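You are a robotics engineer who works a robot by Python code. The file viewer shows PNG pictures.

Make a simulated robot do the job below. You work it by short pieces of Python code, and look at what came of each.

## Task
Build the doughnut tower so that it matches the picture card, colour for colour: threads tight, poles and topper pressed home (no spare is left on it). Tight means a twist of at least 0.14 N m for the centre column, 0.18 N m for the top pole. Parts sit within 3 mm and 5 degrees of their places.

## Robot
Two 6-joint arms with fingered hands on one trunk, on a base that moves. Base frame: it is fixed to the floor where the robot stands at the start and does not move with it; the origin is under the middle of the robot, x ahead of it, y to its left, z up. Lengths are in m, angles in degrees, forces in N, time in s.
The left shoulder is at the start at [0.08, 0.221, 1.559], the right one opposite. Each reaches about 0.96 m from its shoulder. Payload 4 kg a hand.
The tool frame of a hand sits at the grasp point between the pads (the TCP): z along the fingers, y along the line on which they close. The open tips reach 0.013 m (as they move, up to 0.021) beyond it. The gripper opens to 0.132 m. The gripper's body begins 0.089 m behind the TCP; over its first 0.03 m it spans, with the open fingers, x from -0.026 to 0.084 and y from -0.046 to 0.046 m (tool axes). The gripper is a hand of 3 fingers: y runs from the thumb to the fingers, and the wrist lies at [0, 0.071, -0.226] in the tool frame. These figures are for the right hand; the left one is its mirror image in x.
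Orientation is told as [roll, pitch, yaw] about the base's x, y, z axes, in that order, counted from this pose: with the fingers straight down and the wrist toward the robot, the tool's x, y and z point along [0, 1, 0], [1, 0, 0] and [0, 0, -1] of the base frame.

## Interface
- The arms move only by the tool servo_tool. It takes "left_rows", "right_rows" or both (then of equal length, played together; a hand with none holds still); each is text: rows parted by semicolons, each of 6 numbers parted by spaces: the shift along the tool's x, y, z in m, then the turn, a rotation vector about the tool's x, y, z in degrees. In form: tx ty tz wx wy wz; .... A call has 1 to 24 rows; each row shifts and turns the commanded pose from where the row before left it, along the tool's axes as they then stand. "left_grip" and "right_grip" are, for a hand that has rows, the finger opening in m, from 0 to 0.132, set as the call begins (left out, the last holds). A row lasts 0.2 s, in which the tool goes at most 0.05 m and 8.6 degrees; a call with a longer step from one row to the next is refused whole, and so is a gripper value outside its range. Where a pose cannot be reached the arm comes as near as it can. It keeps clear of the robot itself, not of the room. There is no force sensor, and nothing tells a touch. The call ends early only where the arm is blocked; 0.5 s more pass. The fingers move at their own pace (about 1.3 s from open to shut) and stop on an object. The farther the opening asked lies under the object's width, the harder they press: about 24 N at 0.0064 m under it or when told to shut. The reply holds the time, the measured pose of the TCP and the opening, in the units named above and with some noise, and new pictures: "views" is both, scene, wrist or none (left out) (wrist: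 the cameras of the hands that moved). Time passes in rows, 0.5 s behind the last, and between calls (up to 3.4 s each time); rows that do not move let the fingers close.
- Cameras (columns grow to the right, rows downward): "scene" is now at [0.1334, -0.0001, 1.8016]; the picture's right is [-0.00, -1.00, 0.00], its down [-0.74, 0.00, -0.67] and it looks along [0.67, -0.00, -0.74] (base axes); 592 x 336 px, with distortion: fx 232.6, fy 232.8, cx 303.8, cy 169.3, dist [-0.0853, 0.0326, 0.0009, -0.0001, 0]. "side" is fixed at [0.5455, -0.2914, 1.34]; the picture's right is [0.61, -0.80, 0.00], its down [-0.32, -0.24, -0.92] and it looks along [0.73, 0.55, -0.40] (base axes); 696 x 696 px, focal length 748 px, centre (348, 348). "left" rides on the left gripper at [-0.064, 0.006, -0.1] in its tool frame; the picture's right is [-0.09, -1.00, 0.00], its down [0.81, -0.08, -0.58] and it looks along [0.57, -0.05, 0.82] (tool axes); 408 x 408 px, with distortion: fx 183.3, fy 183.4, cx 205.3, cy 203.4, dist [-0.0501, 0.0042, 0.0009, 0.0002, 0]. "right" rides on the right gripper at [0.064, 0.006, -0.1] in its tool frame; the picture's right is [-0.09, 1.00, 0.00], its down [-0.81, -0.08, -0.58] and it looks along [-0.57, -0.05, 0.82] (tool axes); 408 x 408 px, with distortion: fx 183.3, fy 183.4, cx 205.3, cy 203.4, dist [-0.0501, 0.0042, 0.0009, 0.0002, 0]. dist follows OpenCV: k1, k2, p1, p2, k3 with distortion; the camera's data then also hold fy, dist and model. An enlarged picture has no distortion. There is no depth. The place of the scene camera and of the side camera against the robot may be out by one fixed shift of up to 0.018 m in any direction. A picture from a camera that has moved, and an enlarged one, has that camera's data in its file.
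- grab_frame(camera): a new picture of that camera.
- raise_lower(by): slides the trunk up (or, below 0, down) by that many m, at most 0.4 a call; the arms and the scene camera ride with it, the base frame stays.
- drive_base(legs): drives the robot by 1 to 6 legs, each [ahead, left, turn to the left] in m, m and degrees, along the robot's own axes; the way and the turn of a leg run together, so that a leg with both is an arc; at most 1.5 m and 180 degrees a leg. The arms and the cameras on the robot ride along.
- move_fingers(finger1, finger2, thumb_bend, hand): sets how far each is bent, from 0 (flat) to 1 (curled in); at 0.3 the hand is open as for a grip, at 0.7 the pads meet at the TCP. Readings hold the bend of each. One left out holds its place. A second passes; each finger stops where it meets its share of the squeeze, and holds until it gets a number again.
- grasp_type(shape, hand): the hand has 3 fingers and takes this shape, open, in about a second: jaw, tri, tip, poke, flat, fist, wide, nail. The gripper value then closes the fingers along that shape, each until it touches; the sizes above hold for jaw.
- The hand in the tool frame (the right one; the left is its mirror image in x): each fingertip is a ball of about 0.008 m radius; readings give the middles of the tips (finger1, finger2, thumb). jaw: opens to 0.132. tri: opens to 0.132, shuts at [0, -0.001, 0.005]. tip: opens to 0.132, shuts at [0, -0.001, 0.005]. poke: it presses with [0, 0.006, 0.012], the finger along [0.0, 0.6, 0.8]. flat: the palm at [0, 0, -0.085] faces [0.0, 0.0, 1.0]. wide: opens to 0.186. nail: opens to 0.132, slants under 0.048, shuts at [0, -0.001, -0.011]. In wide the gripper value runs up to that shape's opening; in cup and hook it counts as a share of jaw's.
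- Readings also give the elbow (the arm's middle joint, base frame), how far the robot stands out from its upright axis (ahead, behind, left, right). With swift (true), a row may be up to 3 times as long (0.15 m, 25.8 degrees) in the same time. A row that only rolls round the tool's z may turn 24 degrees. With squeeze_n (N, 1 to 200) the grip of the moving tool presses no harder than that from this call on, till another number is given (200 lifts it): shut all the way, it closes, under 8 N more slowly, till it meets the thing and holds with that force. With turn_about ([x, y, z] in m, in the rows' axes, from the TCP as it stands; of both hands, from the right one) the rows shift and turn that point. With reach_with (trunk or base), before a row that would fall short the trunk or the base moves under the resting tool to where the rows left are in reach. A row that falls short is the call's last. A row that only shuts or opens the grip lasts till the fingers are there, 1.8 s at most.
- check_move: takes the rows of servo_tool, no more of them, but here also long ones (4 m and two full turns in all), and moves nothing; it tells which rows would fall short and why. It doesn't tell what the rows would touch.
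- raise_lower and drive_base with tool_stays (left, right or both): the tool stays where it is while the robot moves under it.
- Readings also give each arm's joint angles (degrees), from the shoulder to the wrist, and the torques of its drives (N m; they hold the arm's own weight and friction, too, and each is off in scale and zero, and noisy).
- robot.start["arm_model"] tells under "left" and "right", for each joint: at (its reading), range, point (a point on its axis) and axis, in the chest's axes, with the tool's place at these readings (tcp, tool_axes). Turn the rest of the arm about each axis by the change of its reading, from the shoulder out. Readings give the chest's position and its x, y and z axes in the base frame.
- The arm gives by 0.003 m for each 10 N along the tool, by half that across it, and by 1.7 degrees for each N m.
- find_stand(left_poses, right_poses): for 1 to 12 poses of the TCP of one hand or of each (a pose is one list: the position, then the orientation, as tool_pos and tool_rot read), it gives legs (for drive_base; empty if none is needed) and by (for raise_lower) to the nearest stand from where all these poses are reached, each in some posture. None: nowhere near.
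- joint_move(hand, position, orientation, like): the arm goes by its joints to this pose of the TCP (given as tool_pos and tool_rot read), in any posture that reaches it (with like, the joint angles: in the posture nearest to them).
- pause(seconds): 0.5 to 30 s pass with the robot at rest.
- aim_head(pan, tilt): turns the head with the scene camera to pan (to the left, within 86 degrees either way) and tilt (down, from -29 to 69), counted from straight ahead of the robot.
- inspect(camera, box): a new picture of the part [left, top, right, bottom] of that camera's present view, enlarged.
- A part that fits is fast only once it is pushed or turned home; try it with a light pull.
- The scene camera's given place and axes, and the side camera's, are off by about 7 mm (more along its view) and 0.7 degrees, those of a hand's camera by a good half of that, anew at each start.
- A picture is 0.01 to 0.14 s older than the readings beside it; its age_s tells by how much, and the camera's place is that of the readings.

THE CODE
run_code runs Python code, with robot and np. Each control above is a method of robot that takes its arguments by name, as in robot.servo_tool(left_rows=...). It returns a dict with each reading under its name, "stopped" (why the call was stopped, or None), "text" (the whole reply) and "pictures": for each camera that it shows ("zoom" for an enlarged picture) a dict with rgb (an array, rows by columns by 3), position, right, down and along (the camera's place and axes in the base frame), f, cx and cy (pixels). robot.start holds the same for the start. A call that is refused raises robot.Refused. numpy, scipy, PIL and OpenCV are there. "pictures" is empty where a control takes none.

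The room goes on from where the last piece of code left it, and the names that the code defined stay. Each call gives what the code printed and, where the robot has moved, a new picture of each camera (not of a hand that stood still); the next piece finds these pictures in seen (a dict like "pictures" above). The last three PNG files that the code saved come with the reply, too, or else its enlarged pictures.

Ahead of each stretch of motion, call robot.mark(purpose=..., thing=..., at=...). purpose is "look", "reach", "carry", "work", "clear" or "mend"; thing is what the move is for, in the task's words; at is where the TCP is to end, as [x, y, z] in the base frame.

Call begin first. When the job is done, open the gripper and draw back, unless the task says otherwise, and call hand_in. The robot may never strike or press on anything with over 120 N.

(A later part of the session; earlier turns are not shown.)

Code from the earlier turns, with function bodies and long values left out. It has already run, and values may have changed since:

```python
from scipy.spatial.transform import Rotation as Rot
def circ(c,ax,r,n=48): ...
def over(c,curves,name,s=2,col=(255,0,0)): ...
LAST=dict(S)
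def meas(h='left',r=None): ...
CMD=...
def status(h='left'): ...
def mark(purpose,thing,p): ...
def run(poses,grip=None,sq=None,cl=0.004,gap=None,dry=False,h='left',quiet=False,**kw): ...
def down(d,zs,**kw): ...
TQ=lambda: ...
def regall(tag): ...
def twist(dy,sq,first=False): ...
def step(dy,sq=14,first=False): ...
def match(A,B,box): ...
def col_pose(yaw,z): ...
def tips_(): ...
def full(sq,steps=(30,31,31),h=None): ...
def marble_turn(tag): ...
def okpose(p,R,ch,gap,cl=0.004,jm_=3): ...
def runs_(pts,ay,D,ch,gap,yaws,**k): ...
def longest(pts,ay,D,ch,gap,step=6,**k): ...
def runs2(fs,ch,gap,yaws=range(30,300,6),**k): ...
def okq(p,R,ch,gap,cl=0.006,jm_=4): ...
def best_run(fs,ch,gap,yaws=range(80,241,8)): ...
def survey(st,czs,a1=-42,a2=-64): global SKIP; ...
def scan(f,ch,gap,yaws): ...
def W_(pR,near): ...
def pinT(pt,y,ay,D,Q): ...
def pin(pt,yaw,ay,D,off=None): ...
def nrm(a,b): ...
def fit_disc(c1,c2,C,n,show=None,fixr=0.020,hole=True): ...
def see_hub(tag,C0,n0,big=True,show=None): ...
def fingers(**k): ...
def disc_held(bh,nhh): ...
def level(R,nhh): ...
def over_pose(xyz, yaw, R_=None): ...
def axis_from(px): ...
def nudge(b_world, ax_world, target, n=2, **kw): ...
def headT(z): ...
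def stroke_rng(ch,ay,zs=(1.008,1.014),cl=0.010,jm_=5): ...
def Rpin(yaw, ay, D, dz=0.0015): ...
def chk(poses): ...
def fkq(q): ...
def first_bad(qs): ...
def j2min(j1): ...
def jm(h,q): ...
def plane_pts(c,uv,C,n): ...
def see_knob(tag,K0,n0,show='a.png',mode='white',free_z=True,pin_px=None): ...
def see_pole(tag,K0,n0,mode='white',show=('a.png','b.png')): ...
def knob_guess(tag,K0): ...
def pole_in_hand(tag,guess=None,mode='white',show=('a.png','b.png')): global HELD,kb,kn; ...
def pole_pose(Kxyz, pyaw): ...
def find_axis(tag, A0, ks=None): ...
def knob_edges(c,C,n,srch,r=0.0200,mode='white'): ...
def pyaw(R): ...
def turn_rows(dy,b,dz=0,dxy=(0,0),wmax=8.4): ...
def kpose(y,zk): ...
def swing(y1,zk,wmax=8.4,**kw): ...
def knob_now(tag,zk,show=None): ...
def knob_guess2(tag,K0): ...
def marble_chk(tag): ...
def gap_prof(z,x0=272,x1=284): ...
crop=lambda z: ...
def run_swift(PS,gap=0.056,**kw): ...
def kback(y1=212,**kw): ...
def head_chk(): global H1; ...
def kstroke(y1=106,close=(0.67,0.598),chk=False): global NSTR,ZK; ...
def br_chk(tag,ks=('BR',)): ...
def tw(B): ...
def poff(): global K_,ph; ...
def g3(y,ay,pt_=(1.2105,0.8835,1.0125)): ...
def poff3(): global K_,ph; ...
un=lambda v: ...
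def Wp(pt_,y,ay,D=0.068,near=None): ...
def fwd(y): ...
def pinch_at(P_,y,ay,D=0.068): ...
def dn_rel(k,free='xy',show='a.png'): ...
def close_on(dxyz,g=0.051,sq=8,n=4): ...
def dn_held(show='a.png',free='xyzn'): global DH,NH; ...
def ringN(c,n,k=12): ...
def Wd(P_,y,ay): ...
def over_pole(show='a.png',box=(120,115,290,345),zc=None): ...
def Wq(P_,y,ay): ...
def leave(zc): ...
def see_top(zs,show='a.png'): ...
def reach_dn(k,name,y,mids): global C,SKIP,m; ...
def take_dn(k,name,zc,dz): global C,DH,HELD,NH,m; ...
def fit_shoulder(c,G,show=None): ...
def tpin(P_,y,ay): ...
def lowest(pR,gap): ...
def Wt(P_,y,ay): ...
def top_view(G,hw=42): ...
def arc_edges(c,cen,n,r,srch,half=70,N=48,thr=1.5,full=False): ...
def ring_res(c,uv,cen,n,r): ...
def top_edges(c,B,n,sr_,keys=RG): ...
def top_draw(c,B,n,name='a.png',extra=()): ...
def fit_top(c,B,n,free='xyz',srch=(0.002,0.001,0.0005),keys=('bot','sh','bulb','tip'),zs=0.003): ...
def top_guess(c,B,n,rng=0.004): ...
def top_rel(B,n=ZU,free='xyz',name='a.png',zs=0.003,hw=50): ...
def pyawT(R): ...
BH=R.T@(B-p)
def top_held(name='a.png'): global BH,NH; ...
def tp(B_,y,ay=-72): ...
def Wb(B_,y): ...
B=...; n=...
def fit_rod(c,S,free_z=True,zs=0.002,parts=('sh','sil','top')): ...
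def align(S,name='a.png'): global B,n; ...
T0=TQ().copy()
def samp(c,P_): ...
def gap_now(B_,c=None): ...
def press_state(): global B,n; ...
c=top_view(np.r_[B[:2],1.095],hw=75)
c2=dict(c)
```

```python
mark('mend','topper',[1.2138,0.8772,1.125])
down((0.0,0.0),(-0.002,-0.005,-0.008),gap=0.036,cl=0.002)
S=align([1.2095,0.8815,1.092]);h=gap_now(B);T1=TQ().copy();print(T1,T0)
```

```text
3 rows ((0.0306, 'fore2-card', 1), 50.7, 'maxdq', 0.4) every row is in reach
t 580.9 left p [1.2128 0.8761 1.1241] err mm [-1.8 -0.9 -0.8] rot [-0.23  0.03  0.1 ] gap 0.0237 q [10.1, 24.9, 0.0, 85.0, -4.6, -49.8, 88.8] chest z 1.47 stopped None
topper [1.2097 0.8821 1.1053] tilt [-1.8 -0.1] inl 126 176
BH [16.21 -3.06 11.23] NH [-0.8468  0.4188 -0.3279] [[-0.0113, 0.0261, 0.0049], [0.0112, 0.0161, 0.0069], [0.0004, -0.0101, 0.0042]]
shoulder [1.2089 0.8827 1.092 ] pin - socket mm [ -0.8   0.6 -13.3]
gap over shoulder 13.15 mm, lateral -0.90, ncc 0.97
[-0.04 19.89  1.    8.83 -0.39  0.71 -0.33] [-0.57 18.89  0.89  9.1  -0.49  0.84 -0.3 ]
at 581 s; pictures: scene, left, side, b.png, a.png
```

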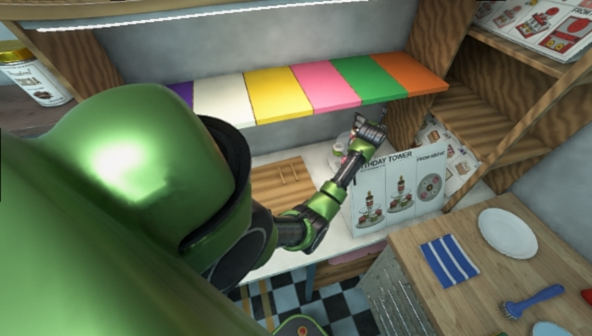

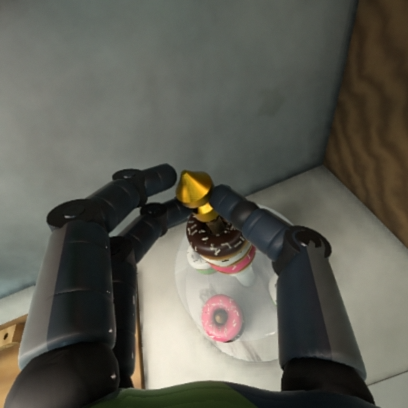

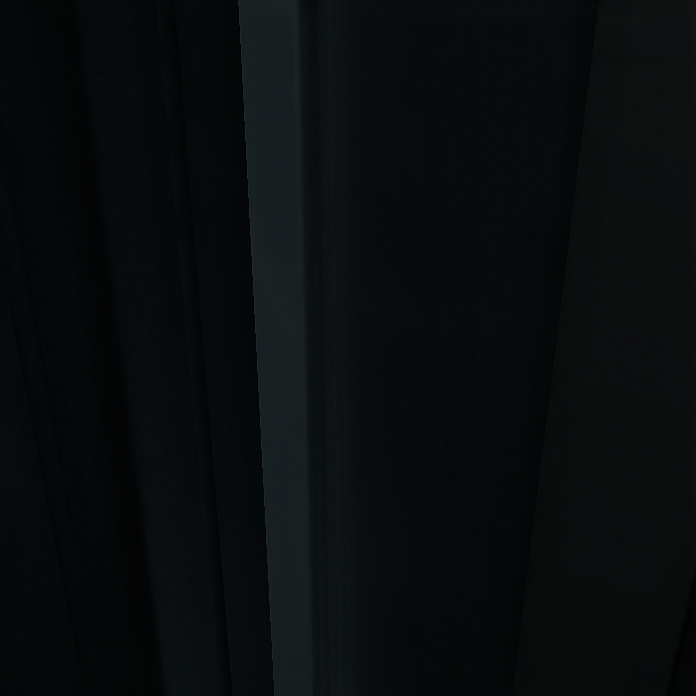

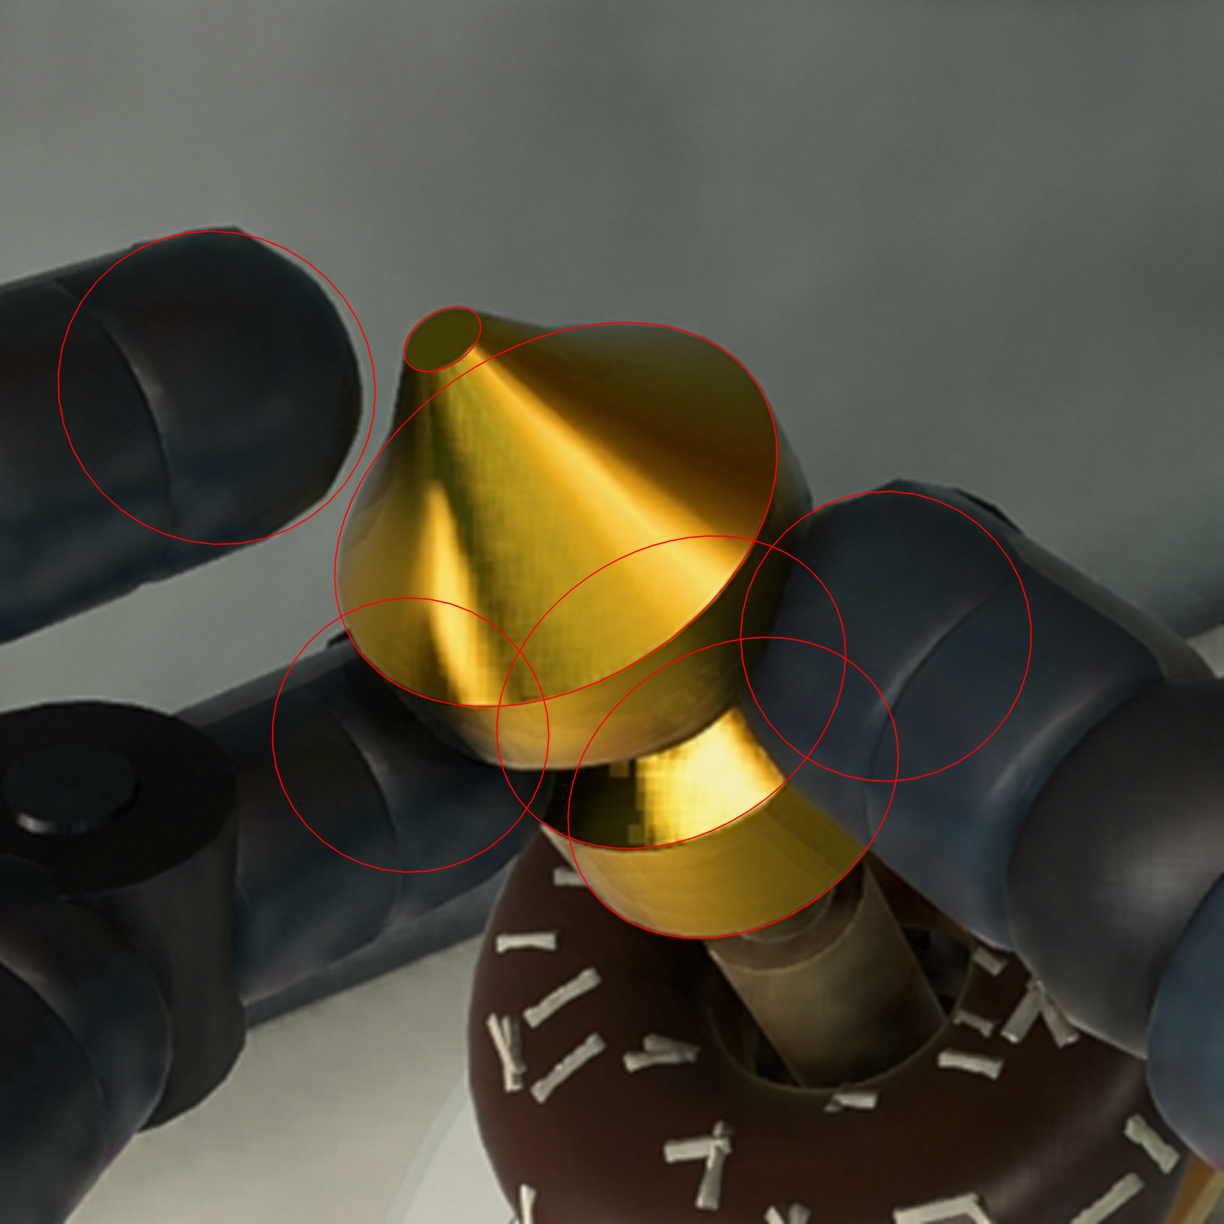

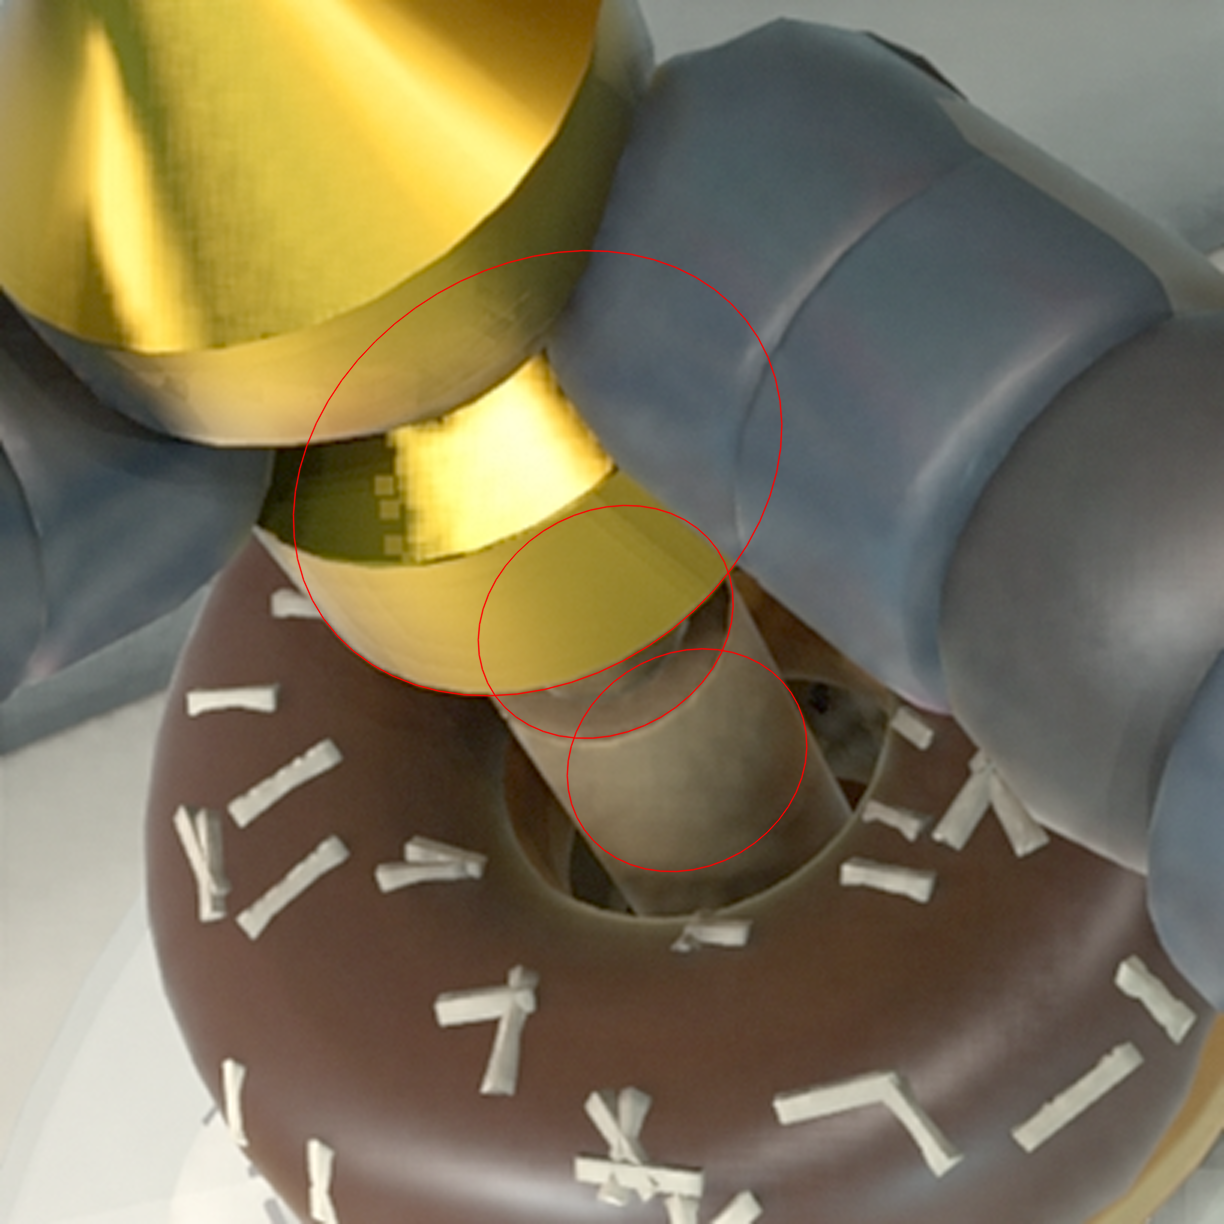

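```python
mark('work','topper',[1.2130,0.8775,1.106])
p,R=meas();b=R.T@(B-p);Q=Rot.align_vectors([[0,0,1]],[n])[0].as_matrix();pc,Rc=CMD['left'];R1=Q@Rc;c0_=pc+Rc@b+np.array([-0.0006,0.0002,0])
run([(c0_+[0,0,-z_]-R1@b,R1) for z_ in(0.0005,0.002,0.0045,0.007)],gap=0.036,cl=0.002)
h=press_state();T2=TQ().copy()
```

```text
4 rows ((0.0327, 'fore2-card', 4), 51.2, 'maxdq', 0.4) every row is in reach
t 582.0 left p [1.2123 0.8744 1.1171] err mm [-2.3 -2.9 -0.8] rot [-0.1   0.24  0.15] gap 0.0237 q [9.9, 25.0, 0.0, 84.1, -5.5, -50.7, 88.5] chest z 1.47 stopped None
topper [1.2085 0.8804 1.0985] tilt [ 0.3 -0.2] inl 124 174
BH [16.19 -2.97 11.26] NH [-0.8475  0.4164 -0.3291] [[-0.0113, 0.0261, 0.0049], [0.0112, 0.0161, 0.0069], [0.0004, -0.0101, 0.0042]]
gap over shoulder 6.40 mm, lateral 1.20, ncc 0.94
F [ 1.1  2.6 -1.9] M [-0.    0.01 -0.05] +- 0.122 chi 0.6
at 582 s; pictures: scene, left, side, b.png
```

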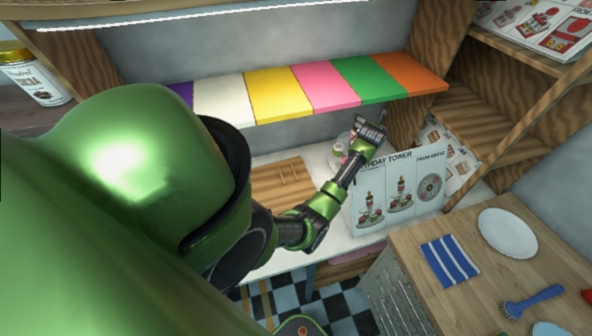

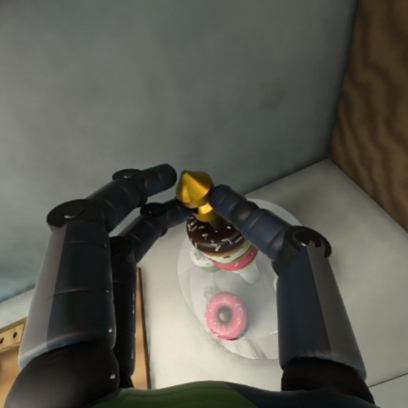

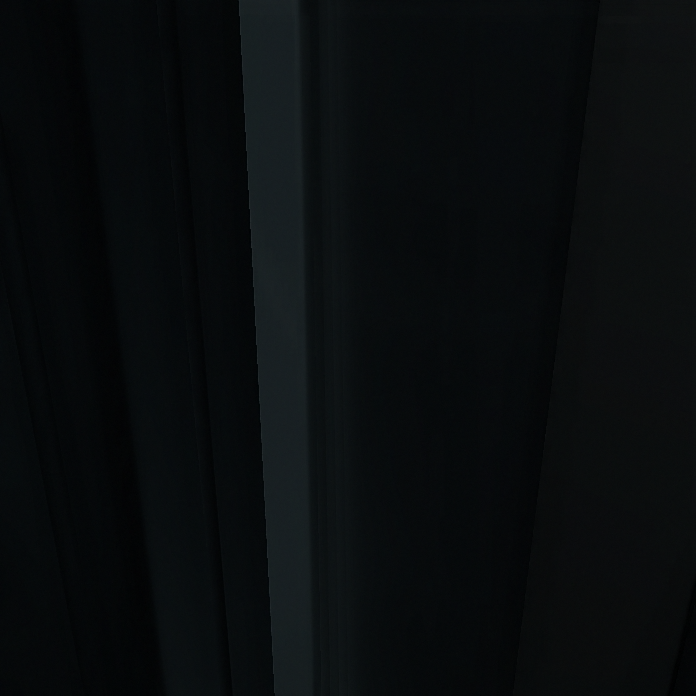

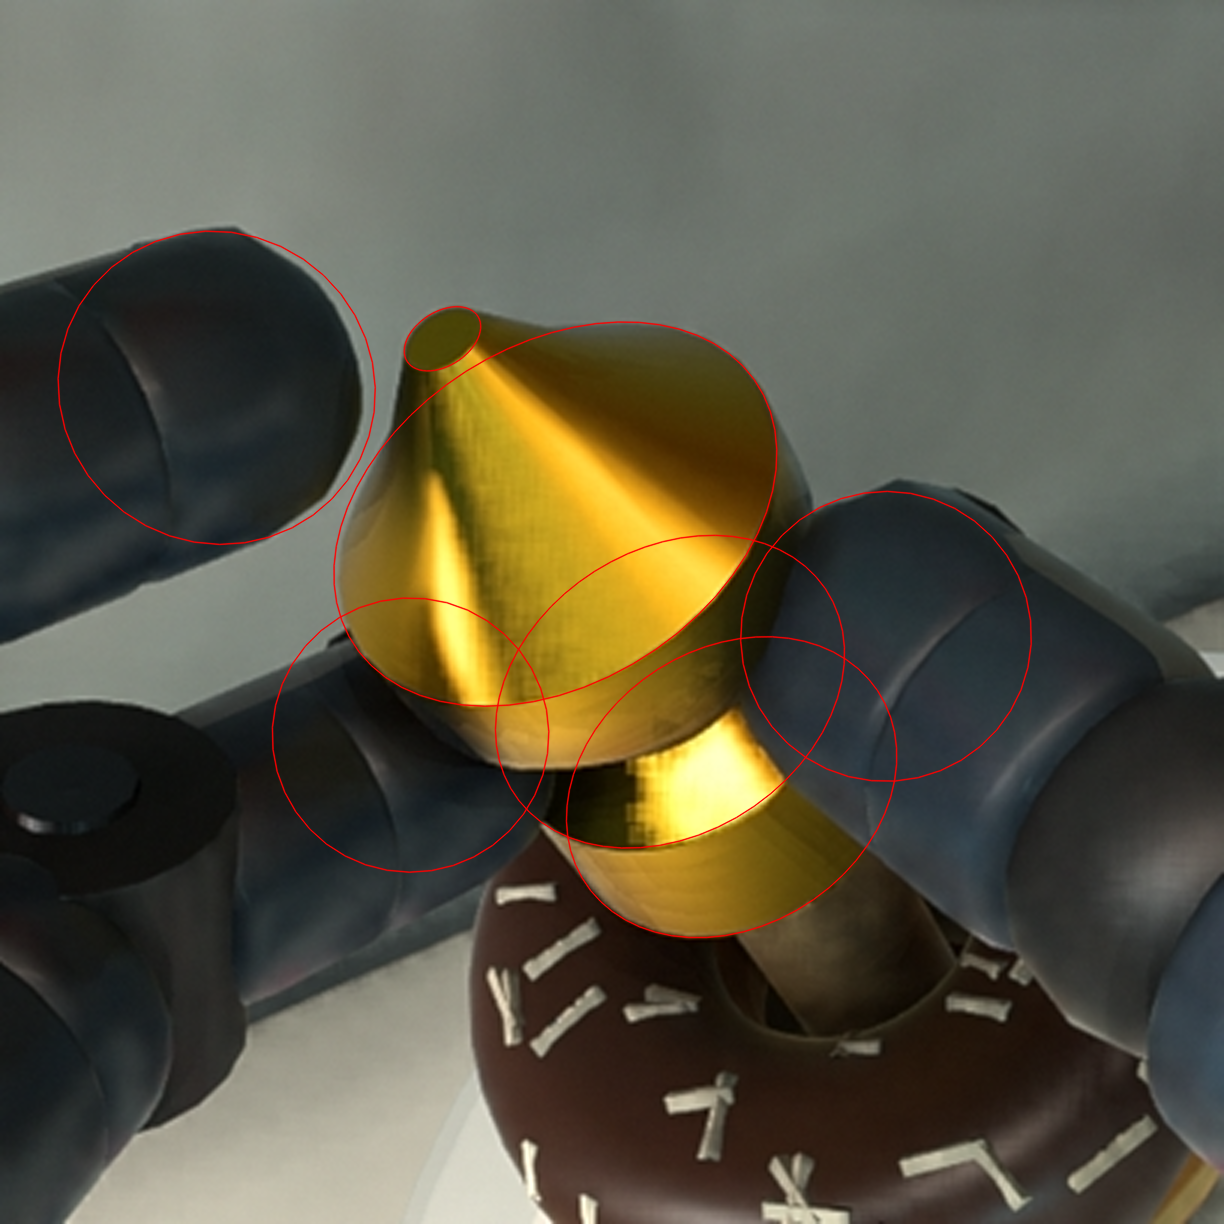

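```python
z_neutral=CMD['left'][0][2]-h;print(z_neutral)
down((0.0009,-0.0002),(0.002,0.0045,0.007,0.0095,0.012,0.014,0.0155),gap=0.036,cl=0.002)
h=press_state()
```

```text
1.1114563060802047
7 rows ((0.0197, 'fore2-card', 7), 50.8, 'maxdq', 0.4) every row is in reach
t 583.6 left p [1.2145 0.8741 1.1091] err mm [-1.  -3.   6.7] rot [0.6  0.03 0.11] gap 0.0225 q [9.8, 25.0, 0.0, 82.1, -6.1, -48.3, 88.8] chest z 1.469 stopped None
topper [1.2098 0.8807 1.0916] tilt [ 0.2 -0.7] inl 126 169
BH [15.7  -1.66 11.07] NH [-0.8486  0.4168 -0.3258] [[-0.0113, 0.0261, 0.0049], [0.0115, 0.0171, 0.0075], [-0.0001, -0.0091, 0.0026]]
gap over shoulder 0.05 mm, lateral 0.50, ncc 0.90
F [  2.8   2.8 -14.4] M [0.   0.02 0.39] +- 0.126 chi 1.2
at 584 s; pictures: scene, left, side, b.png
```

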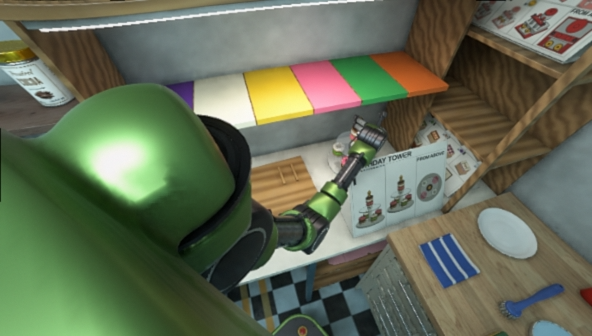

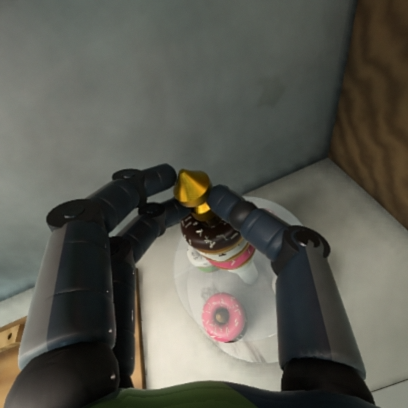

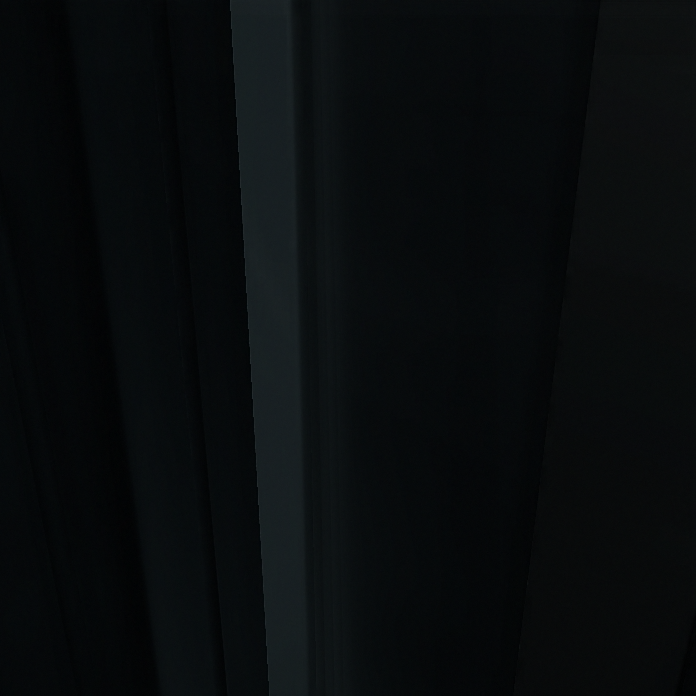

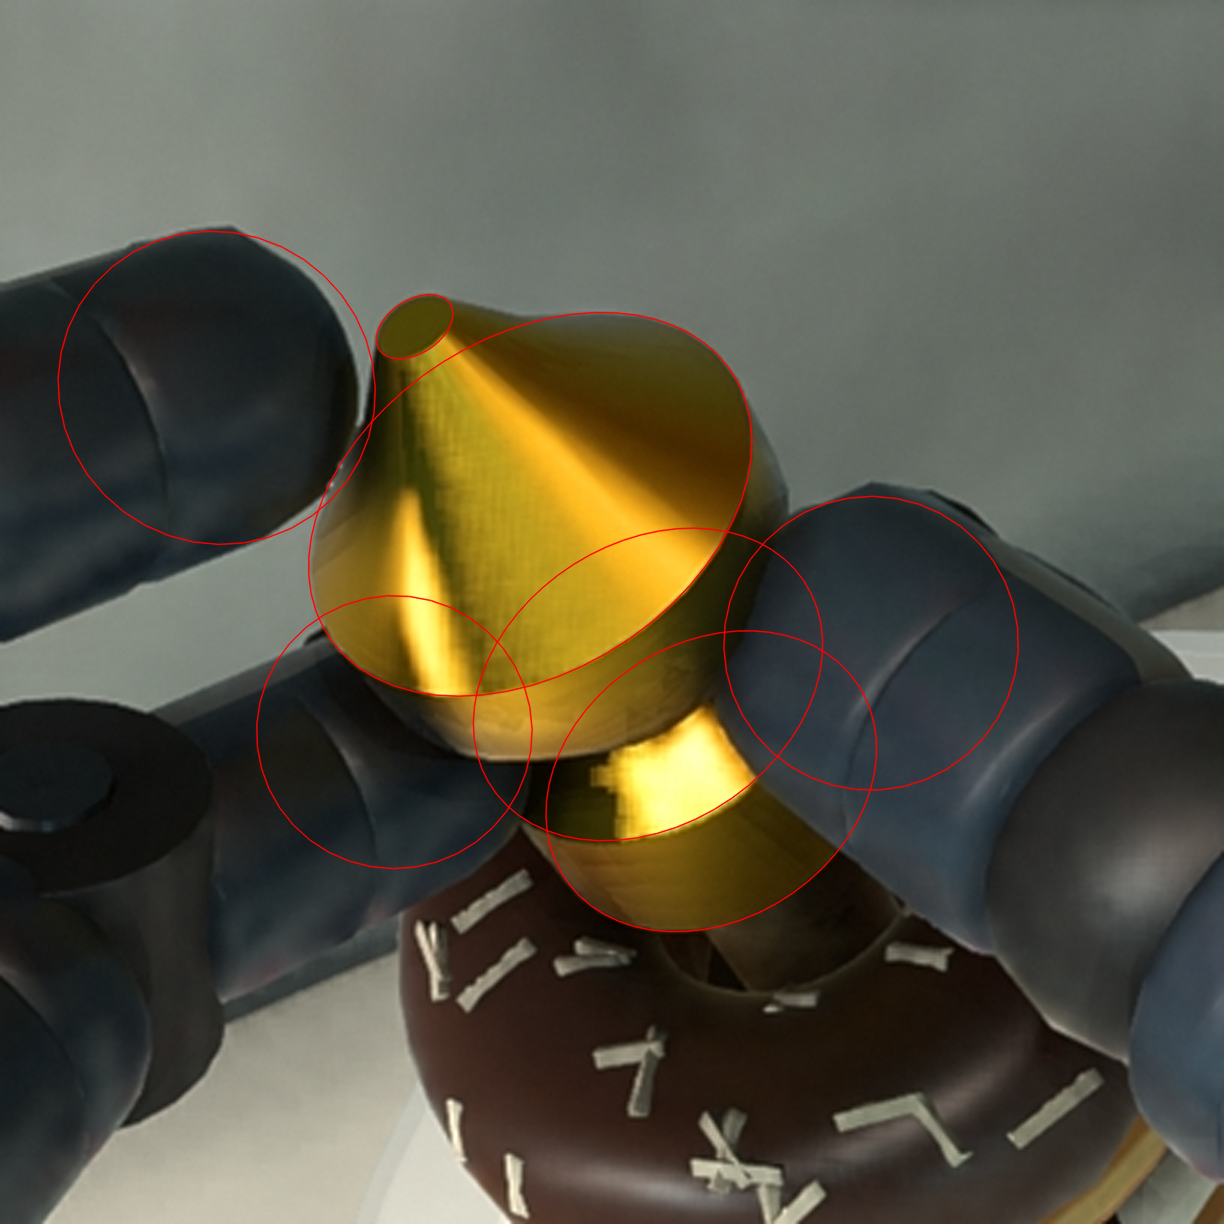

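```python
dz=CMD['left'][0][2]-(z_neutral+0.0020);print(dz)
down((-0.0003,0.0),(dz*0.3,dz*0.62,dz*0.86,dz),gap=0.036,cl=0.002)
h=press_state()
```

```text
-0.011098650718960101
4 rows ((0.0227, 'fore2-card', 1), 51.1, 'maxdq', 0.5) every row is in reach
t 584.9 left p [1.2109 0.8762 1.1106] err mm [-4.2 -0.8 -2.9] rot [-0.07  0.34  0.15] gap 0.0293 q [10.0, 25.1, 0.0, 83.2, -5.8, -49.9, 88.6] chest z 1.469 stopped None
topper [1.2101 0.8803 1.0909] tilt [ 0.4 -0.5] inl 121 186
BH [16.1  -6.59 10.08] NH [-0.8459  0.4159 -0.334 ] [[-0.0113, 0.0261, 0.0049], [0.0117, 0.0128, 0.0051], [-0.0001, -0.0165, 0.0052]]
gap over shoulder -0.20 mm, lateral 0.45, ncc 0.93
F [ 5.9  0.6 -2.5] M [ 0.    0.02 -0.01] +- 0.12 chi 1.3
at 585 s; pictures: scene, left, side, b.png
```

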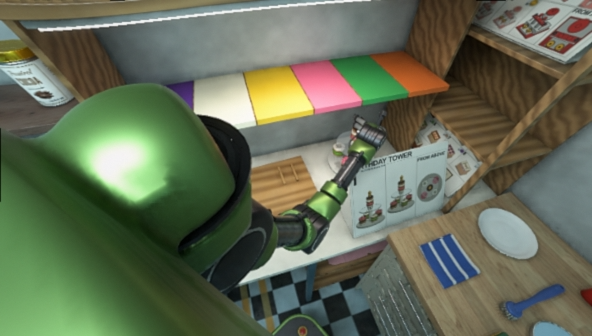

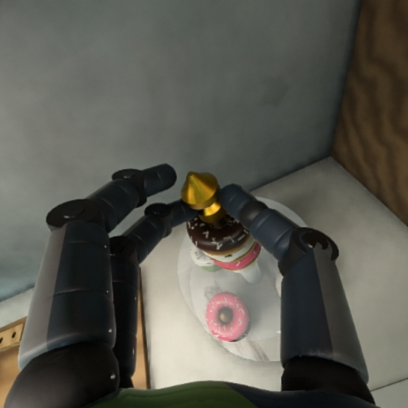

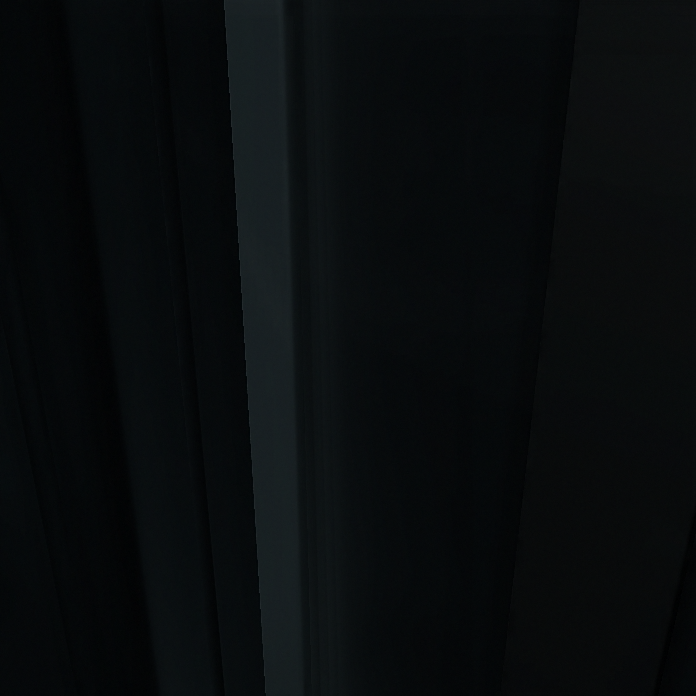

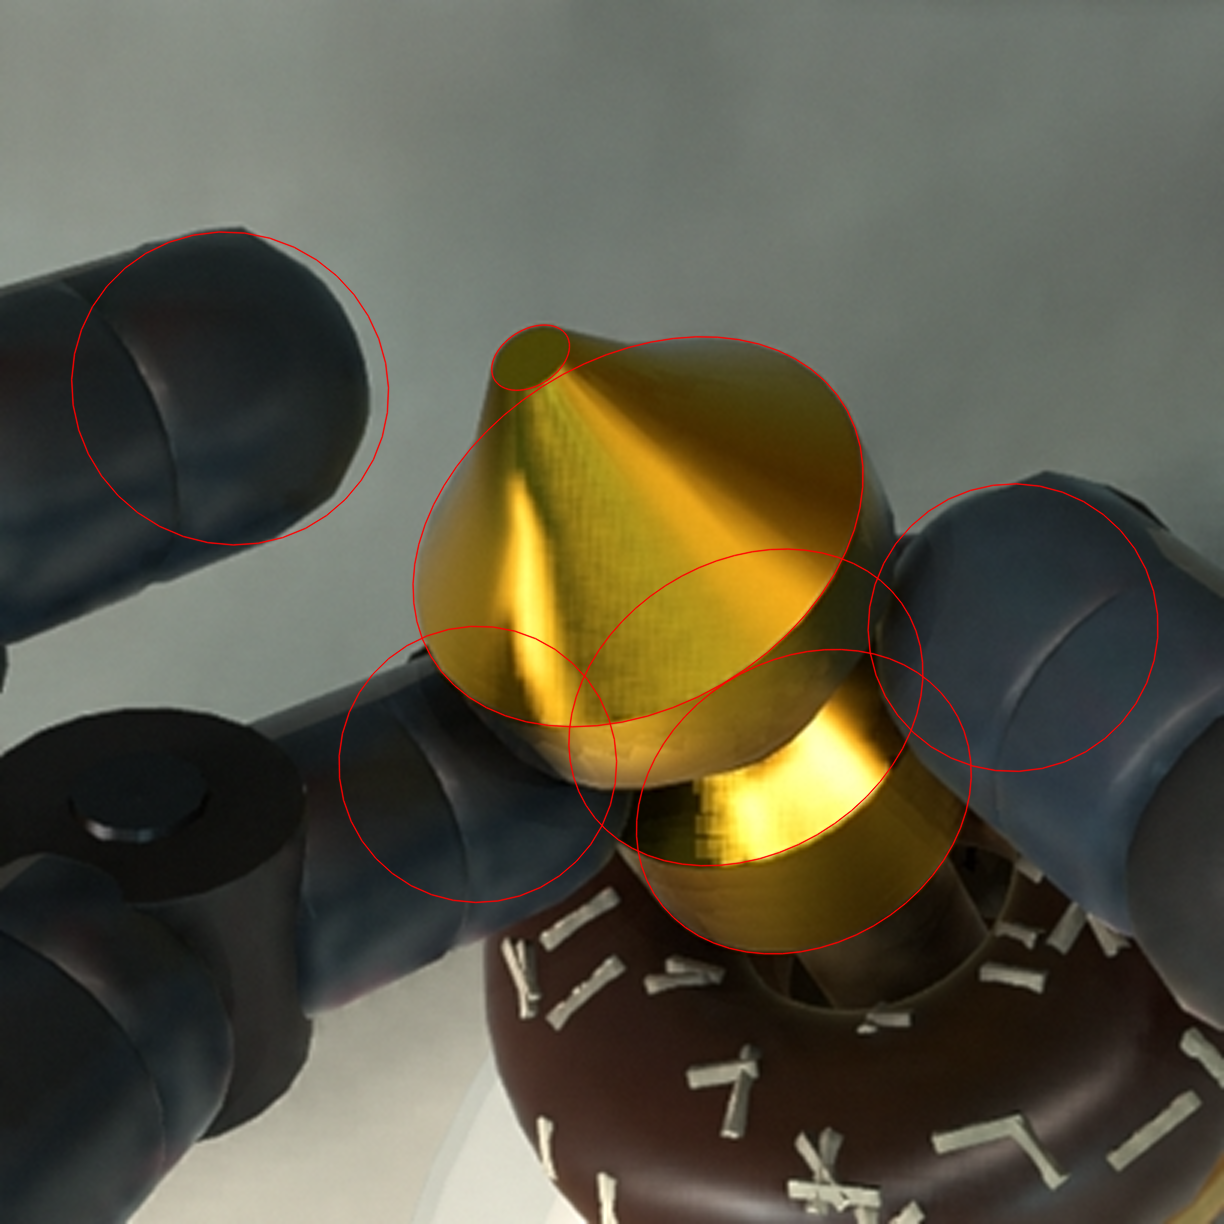

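```python
print(LAST['text'][:700])
fingers(finger2=0.72,thumb_bend=0.672)
status();h=press_state()
```

```text
t: 584.9
left_tool_pos: [1.4947, -0.0068, 1.1106]
left_tool_rot: [-68.9, -25.1, 126.9]
left_finger_gap: 0.0293
left_shape: fingers
left_bend: [0.59, 0.67, 0.67]
left_fingertips: [[-0.0113, 0.0261, 0.0049], [0.0117, 0.0128, 0.0051], [-0.0001, -0.0165, 0.0052]]
left_joint angles: [10.0, 25.1, 0.0, 83.2, -5.8, -49.9, 88.6]
left_joint torques: [-3.32, 19.4, 0.51, 7.92, 0.47, 1.07, -0.31]
left_elbow: [0.9737, -0.103, 1.1441]
right_tool_pos: [0.8377, -0.5604, 0.6723]
right_tool_rot: [-0.1, 0.1, -11.3]
right_finger_gap: 0.132
right_shape: jaw
right_bend: [0.3, 0.3, 0.3]
right_fingertips: [[0.0117, 0.0745, 0.0051], [-0.0119, 0.0735, 0.0052], [0.0002, -0.0747, 0.0042]]
right_joint angles: [0.0, -15.4
t 585.9 bend [0.59, 0.67, 0.65] tips [[-11.3, 26.1, 4.9], [11.9, 11.7, 5.8], [0.7, -13.8, 0.5]]
t 585.9 left p [1.2108 0.876  1.111 ] err mm [-4.4 -1.1 -2.5] rot [-0.07  0.34  0.25] gap 0.0275 q [10.0, 25.0, 0.0, 83.3, -5.7, -50.0, 88.7] chest z 1.469 stopped None
topper [1.2096 0.8808 1.0909] tilt [ 0.7 -0.7] inl 121 174
BH [16.42 -6.24 10.92] NH [-0.8476  0.4105 -0.3362] [[-0.0113, 0.0261, 0.0049], [0.0119, 0.0117, 0.0058], [0.0007, -0.0138, 0.0005]]
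gap over shoulder -0.10 mm, lateral 0.50, ncc 0.93
F [ 7.1  2.2 -2.2] M [ 0.    0.05 -0.06] +- 0.12 chi 3.9
at 586 s; pictures: scene, side, b.png
```

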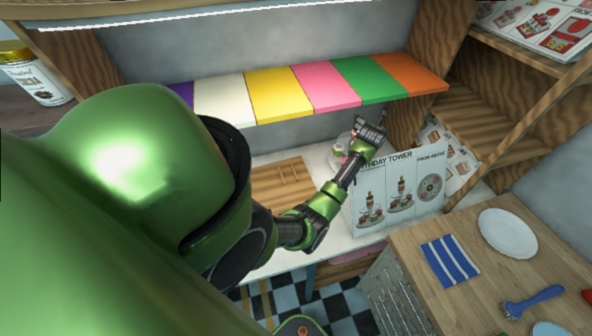

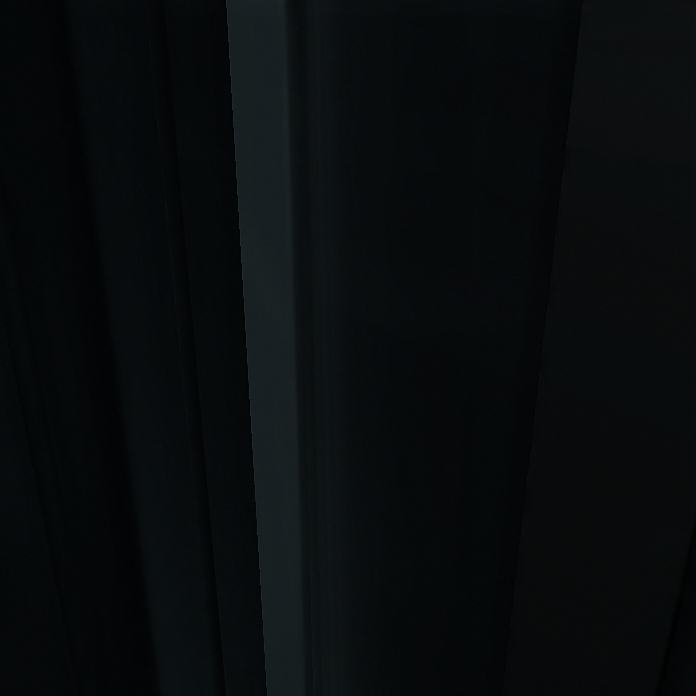

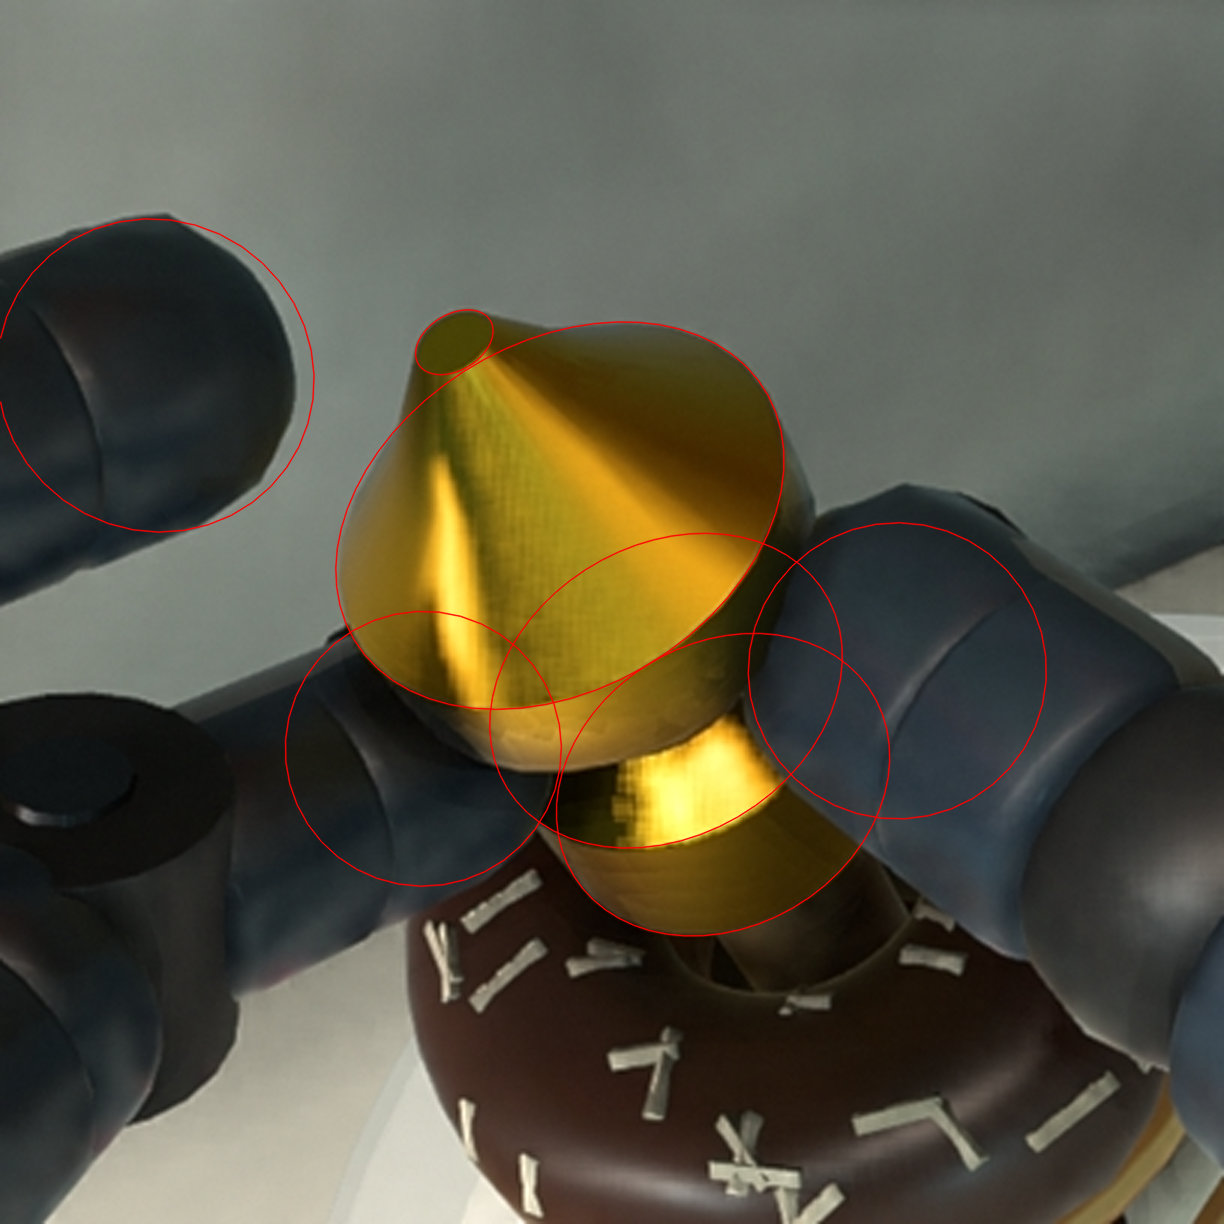

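```python
pc,Rc=CMD['left'];d_=np.array([-0.0030,0.0003,0])
run([(pc+d_*0.6,Rc),(pc+d_,Rc),(pc+d_+[0,0,0.0008],Rc),(pc+d_+[0,0,0.0016],Rc)],gap=0.036,cl=0.002)
h=press_state();p,R=meas();print('commanded base height',(CMD['left'][0]+CMD['left'][1]@BH)[2])
```

```text
4 rows ((0.0288, 'fore2-card', 2), 50.8, 'maxdq', 0.2) every row is in reach
t 587.1 left p [1.209  0.8747 1.1127] err mm [-3.2 -2.7 -2.4] rot [-0.01  0.22  0.01] gap 0.0288 q [10.1, 24.6, 0.0, 84.2, -5.2, -50.4, 88.3] chest z 1.469 stopped None
topper [1.2094 0.8817 1.0911] tilt [ 0.4 -0.6] inl 128 175
BH [16.51 -7.6  13.68] NH [-0.8468  0.4138 -0.3343] [[-0.0113, 0.0261, 0.0049], [0.0121, 0.0093, 0.0057], [0.0004, -0.0156, 0.0057]]
gap over shoulder -0.10 mm, lateral 0.30, ncc 0.94
F [ 3.7  4.9 -1.6] M [-0.01  0.04  0.08] +- 0.12 chi 3.3
commanded base height 1.0934362303233405
at 587 s; pictures: scene, side, b.png
```

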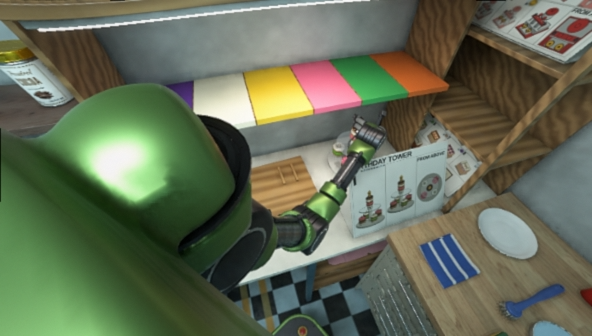

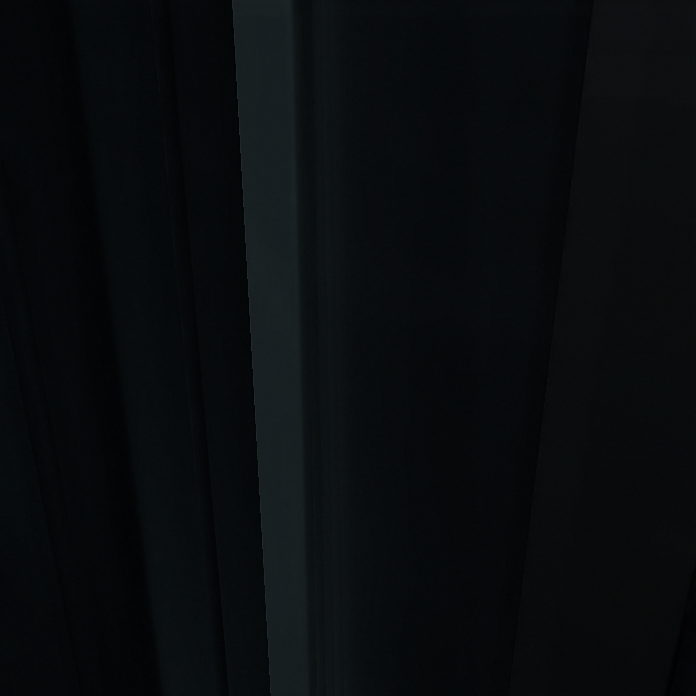

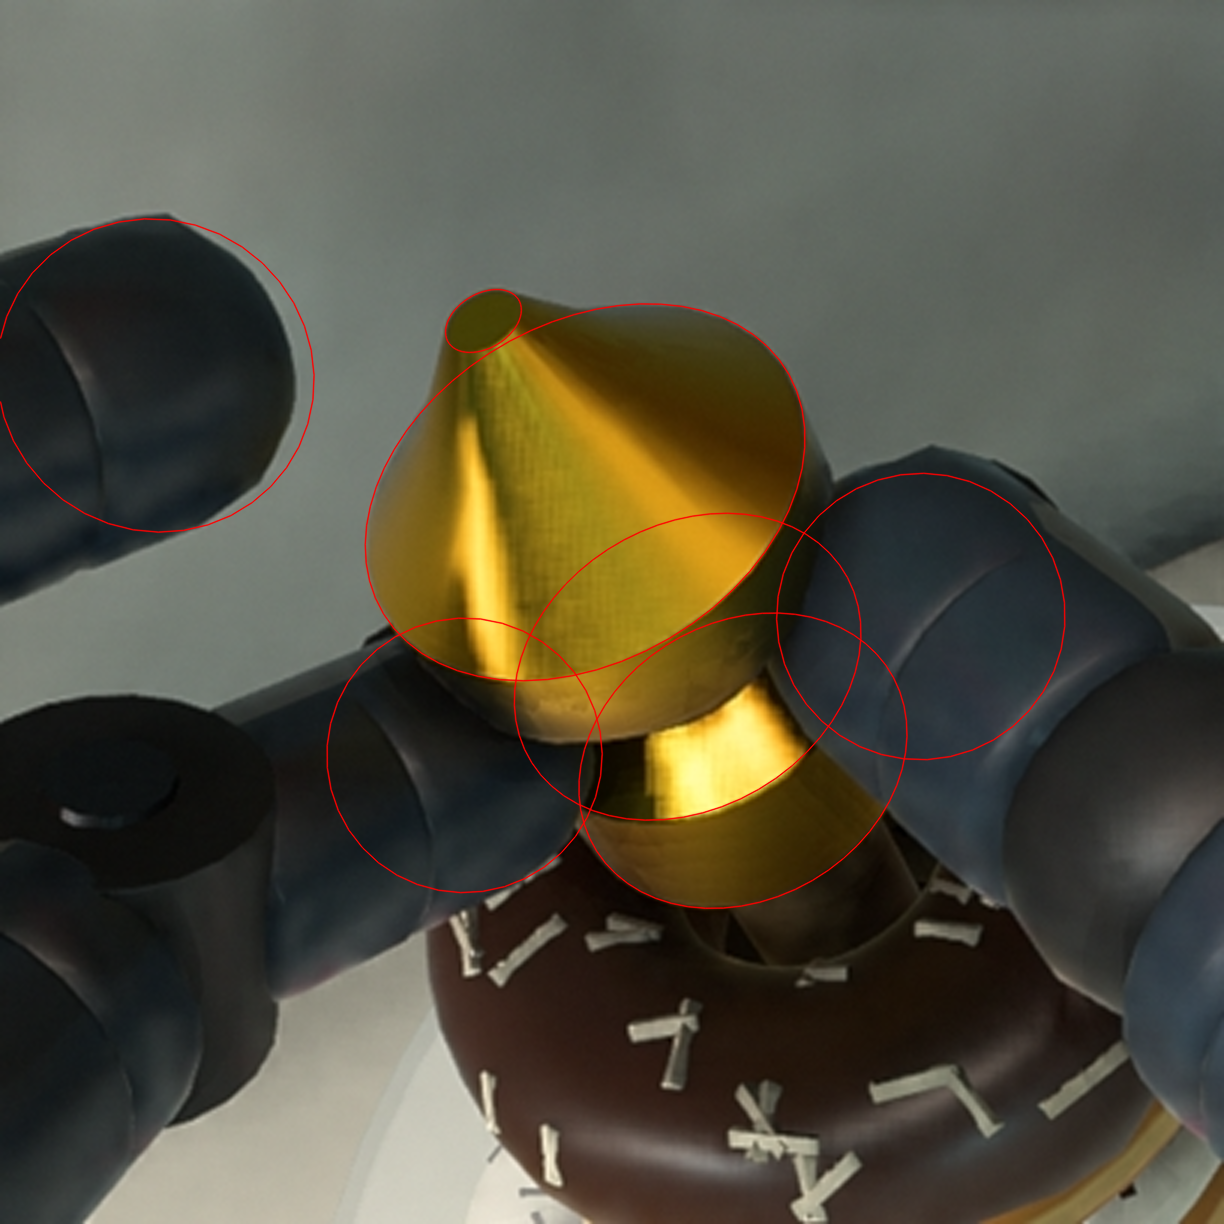

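```python
fingers(finger1=0.56,finger2=0.605,thumb_bend=0.61);status()
BH=np.array([0.0172,-0.0072,0.0122])
h=press_state();TF=TQ().copy()
```

```text
t 588.5 bend [0.56, 0.6, 0.6] tips [[-12.6, 30.1, 5.8], [11.9, 24.5, 5.1], [0.6, -25.3, 4.0]]
t 588.5 left p [1.2104 0.8766 1.1142] err mm [-1.7 -0.8 -0.9] rot [-0.12  0.15  0.15] gap 0.042 q [10.1, 24.8, 0.0, 84.0, -5.3, -50.3, 88.2] chest z 1.469 stopped None
topper [1.2094 0.8812 1.0928] tilt [-0.  -0.4] inl 130 192
BH [17.52 -6.9  11.19] NH [-0.8445  0.4194 -0.3331] [[-0.0126, 0.0301, 0.0058], [0.0119, 0.0245, 0.0051], [0.0006, -0.0253, 0.004]]
gap over shoulder -0.15 mm, lateral 0.25, ncc 0.94
F [-0.3  0.  -0.4] M [-0.02 -0.01 -0.13] +- 0.12 chi 1.5
at 588 s; pictures: scene, left, side, b.png
```

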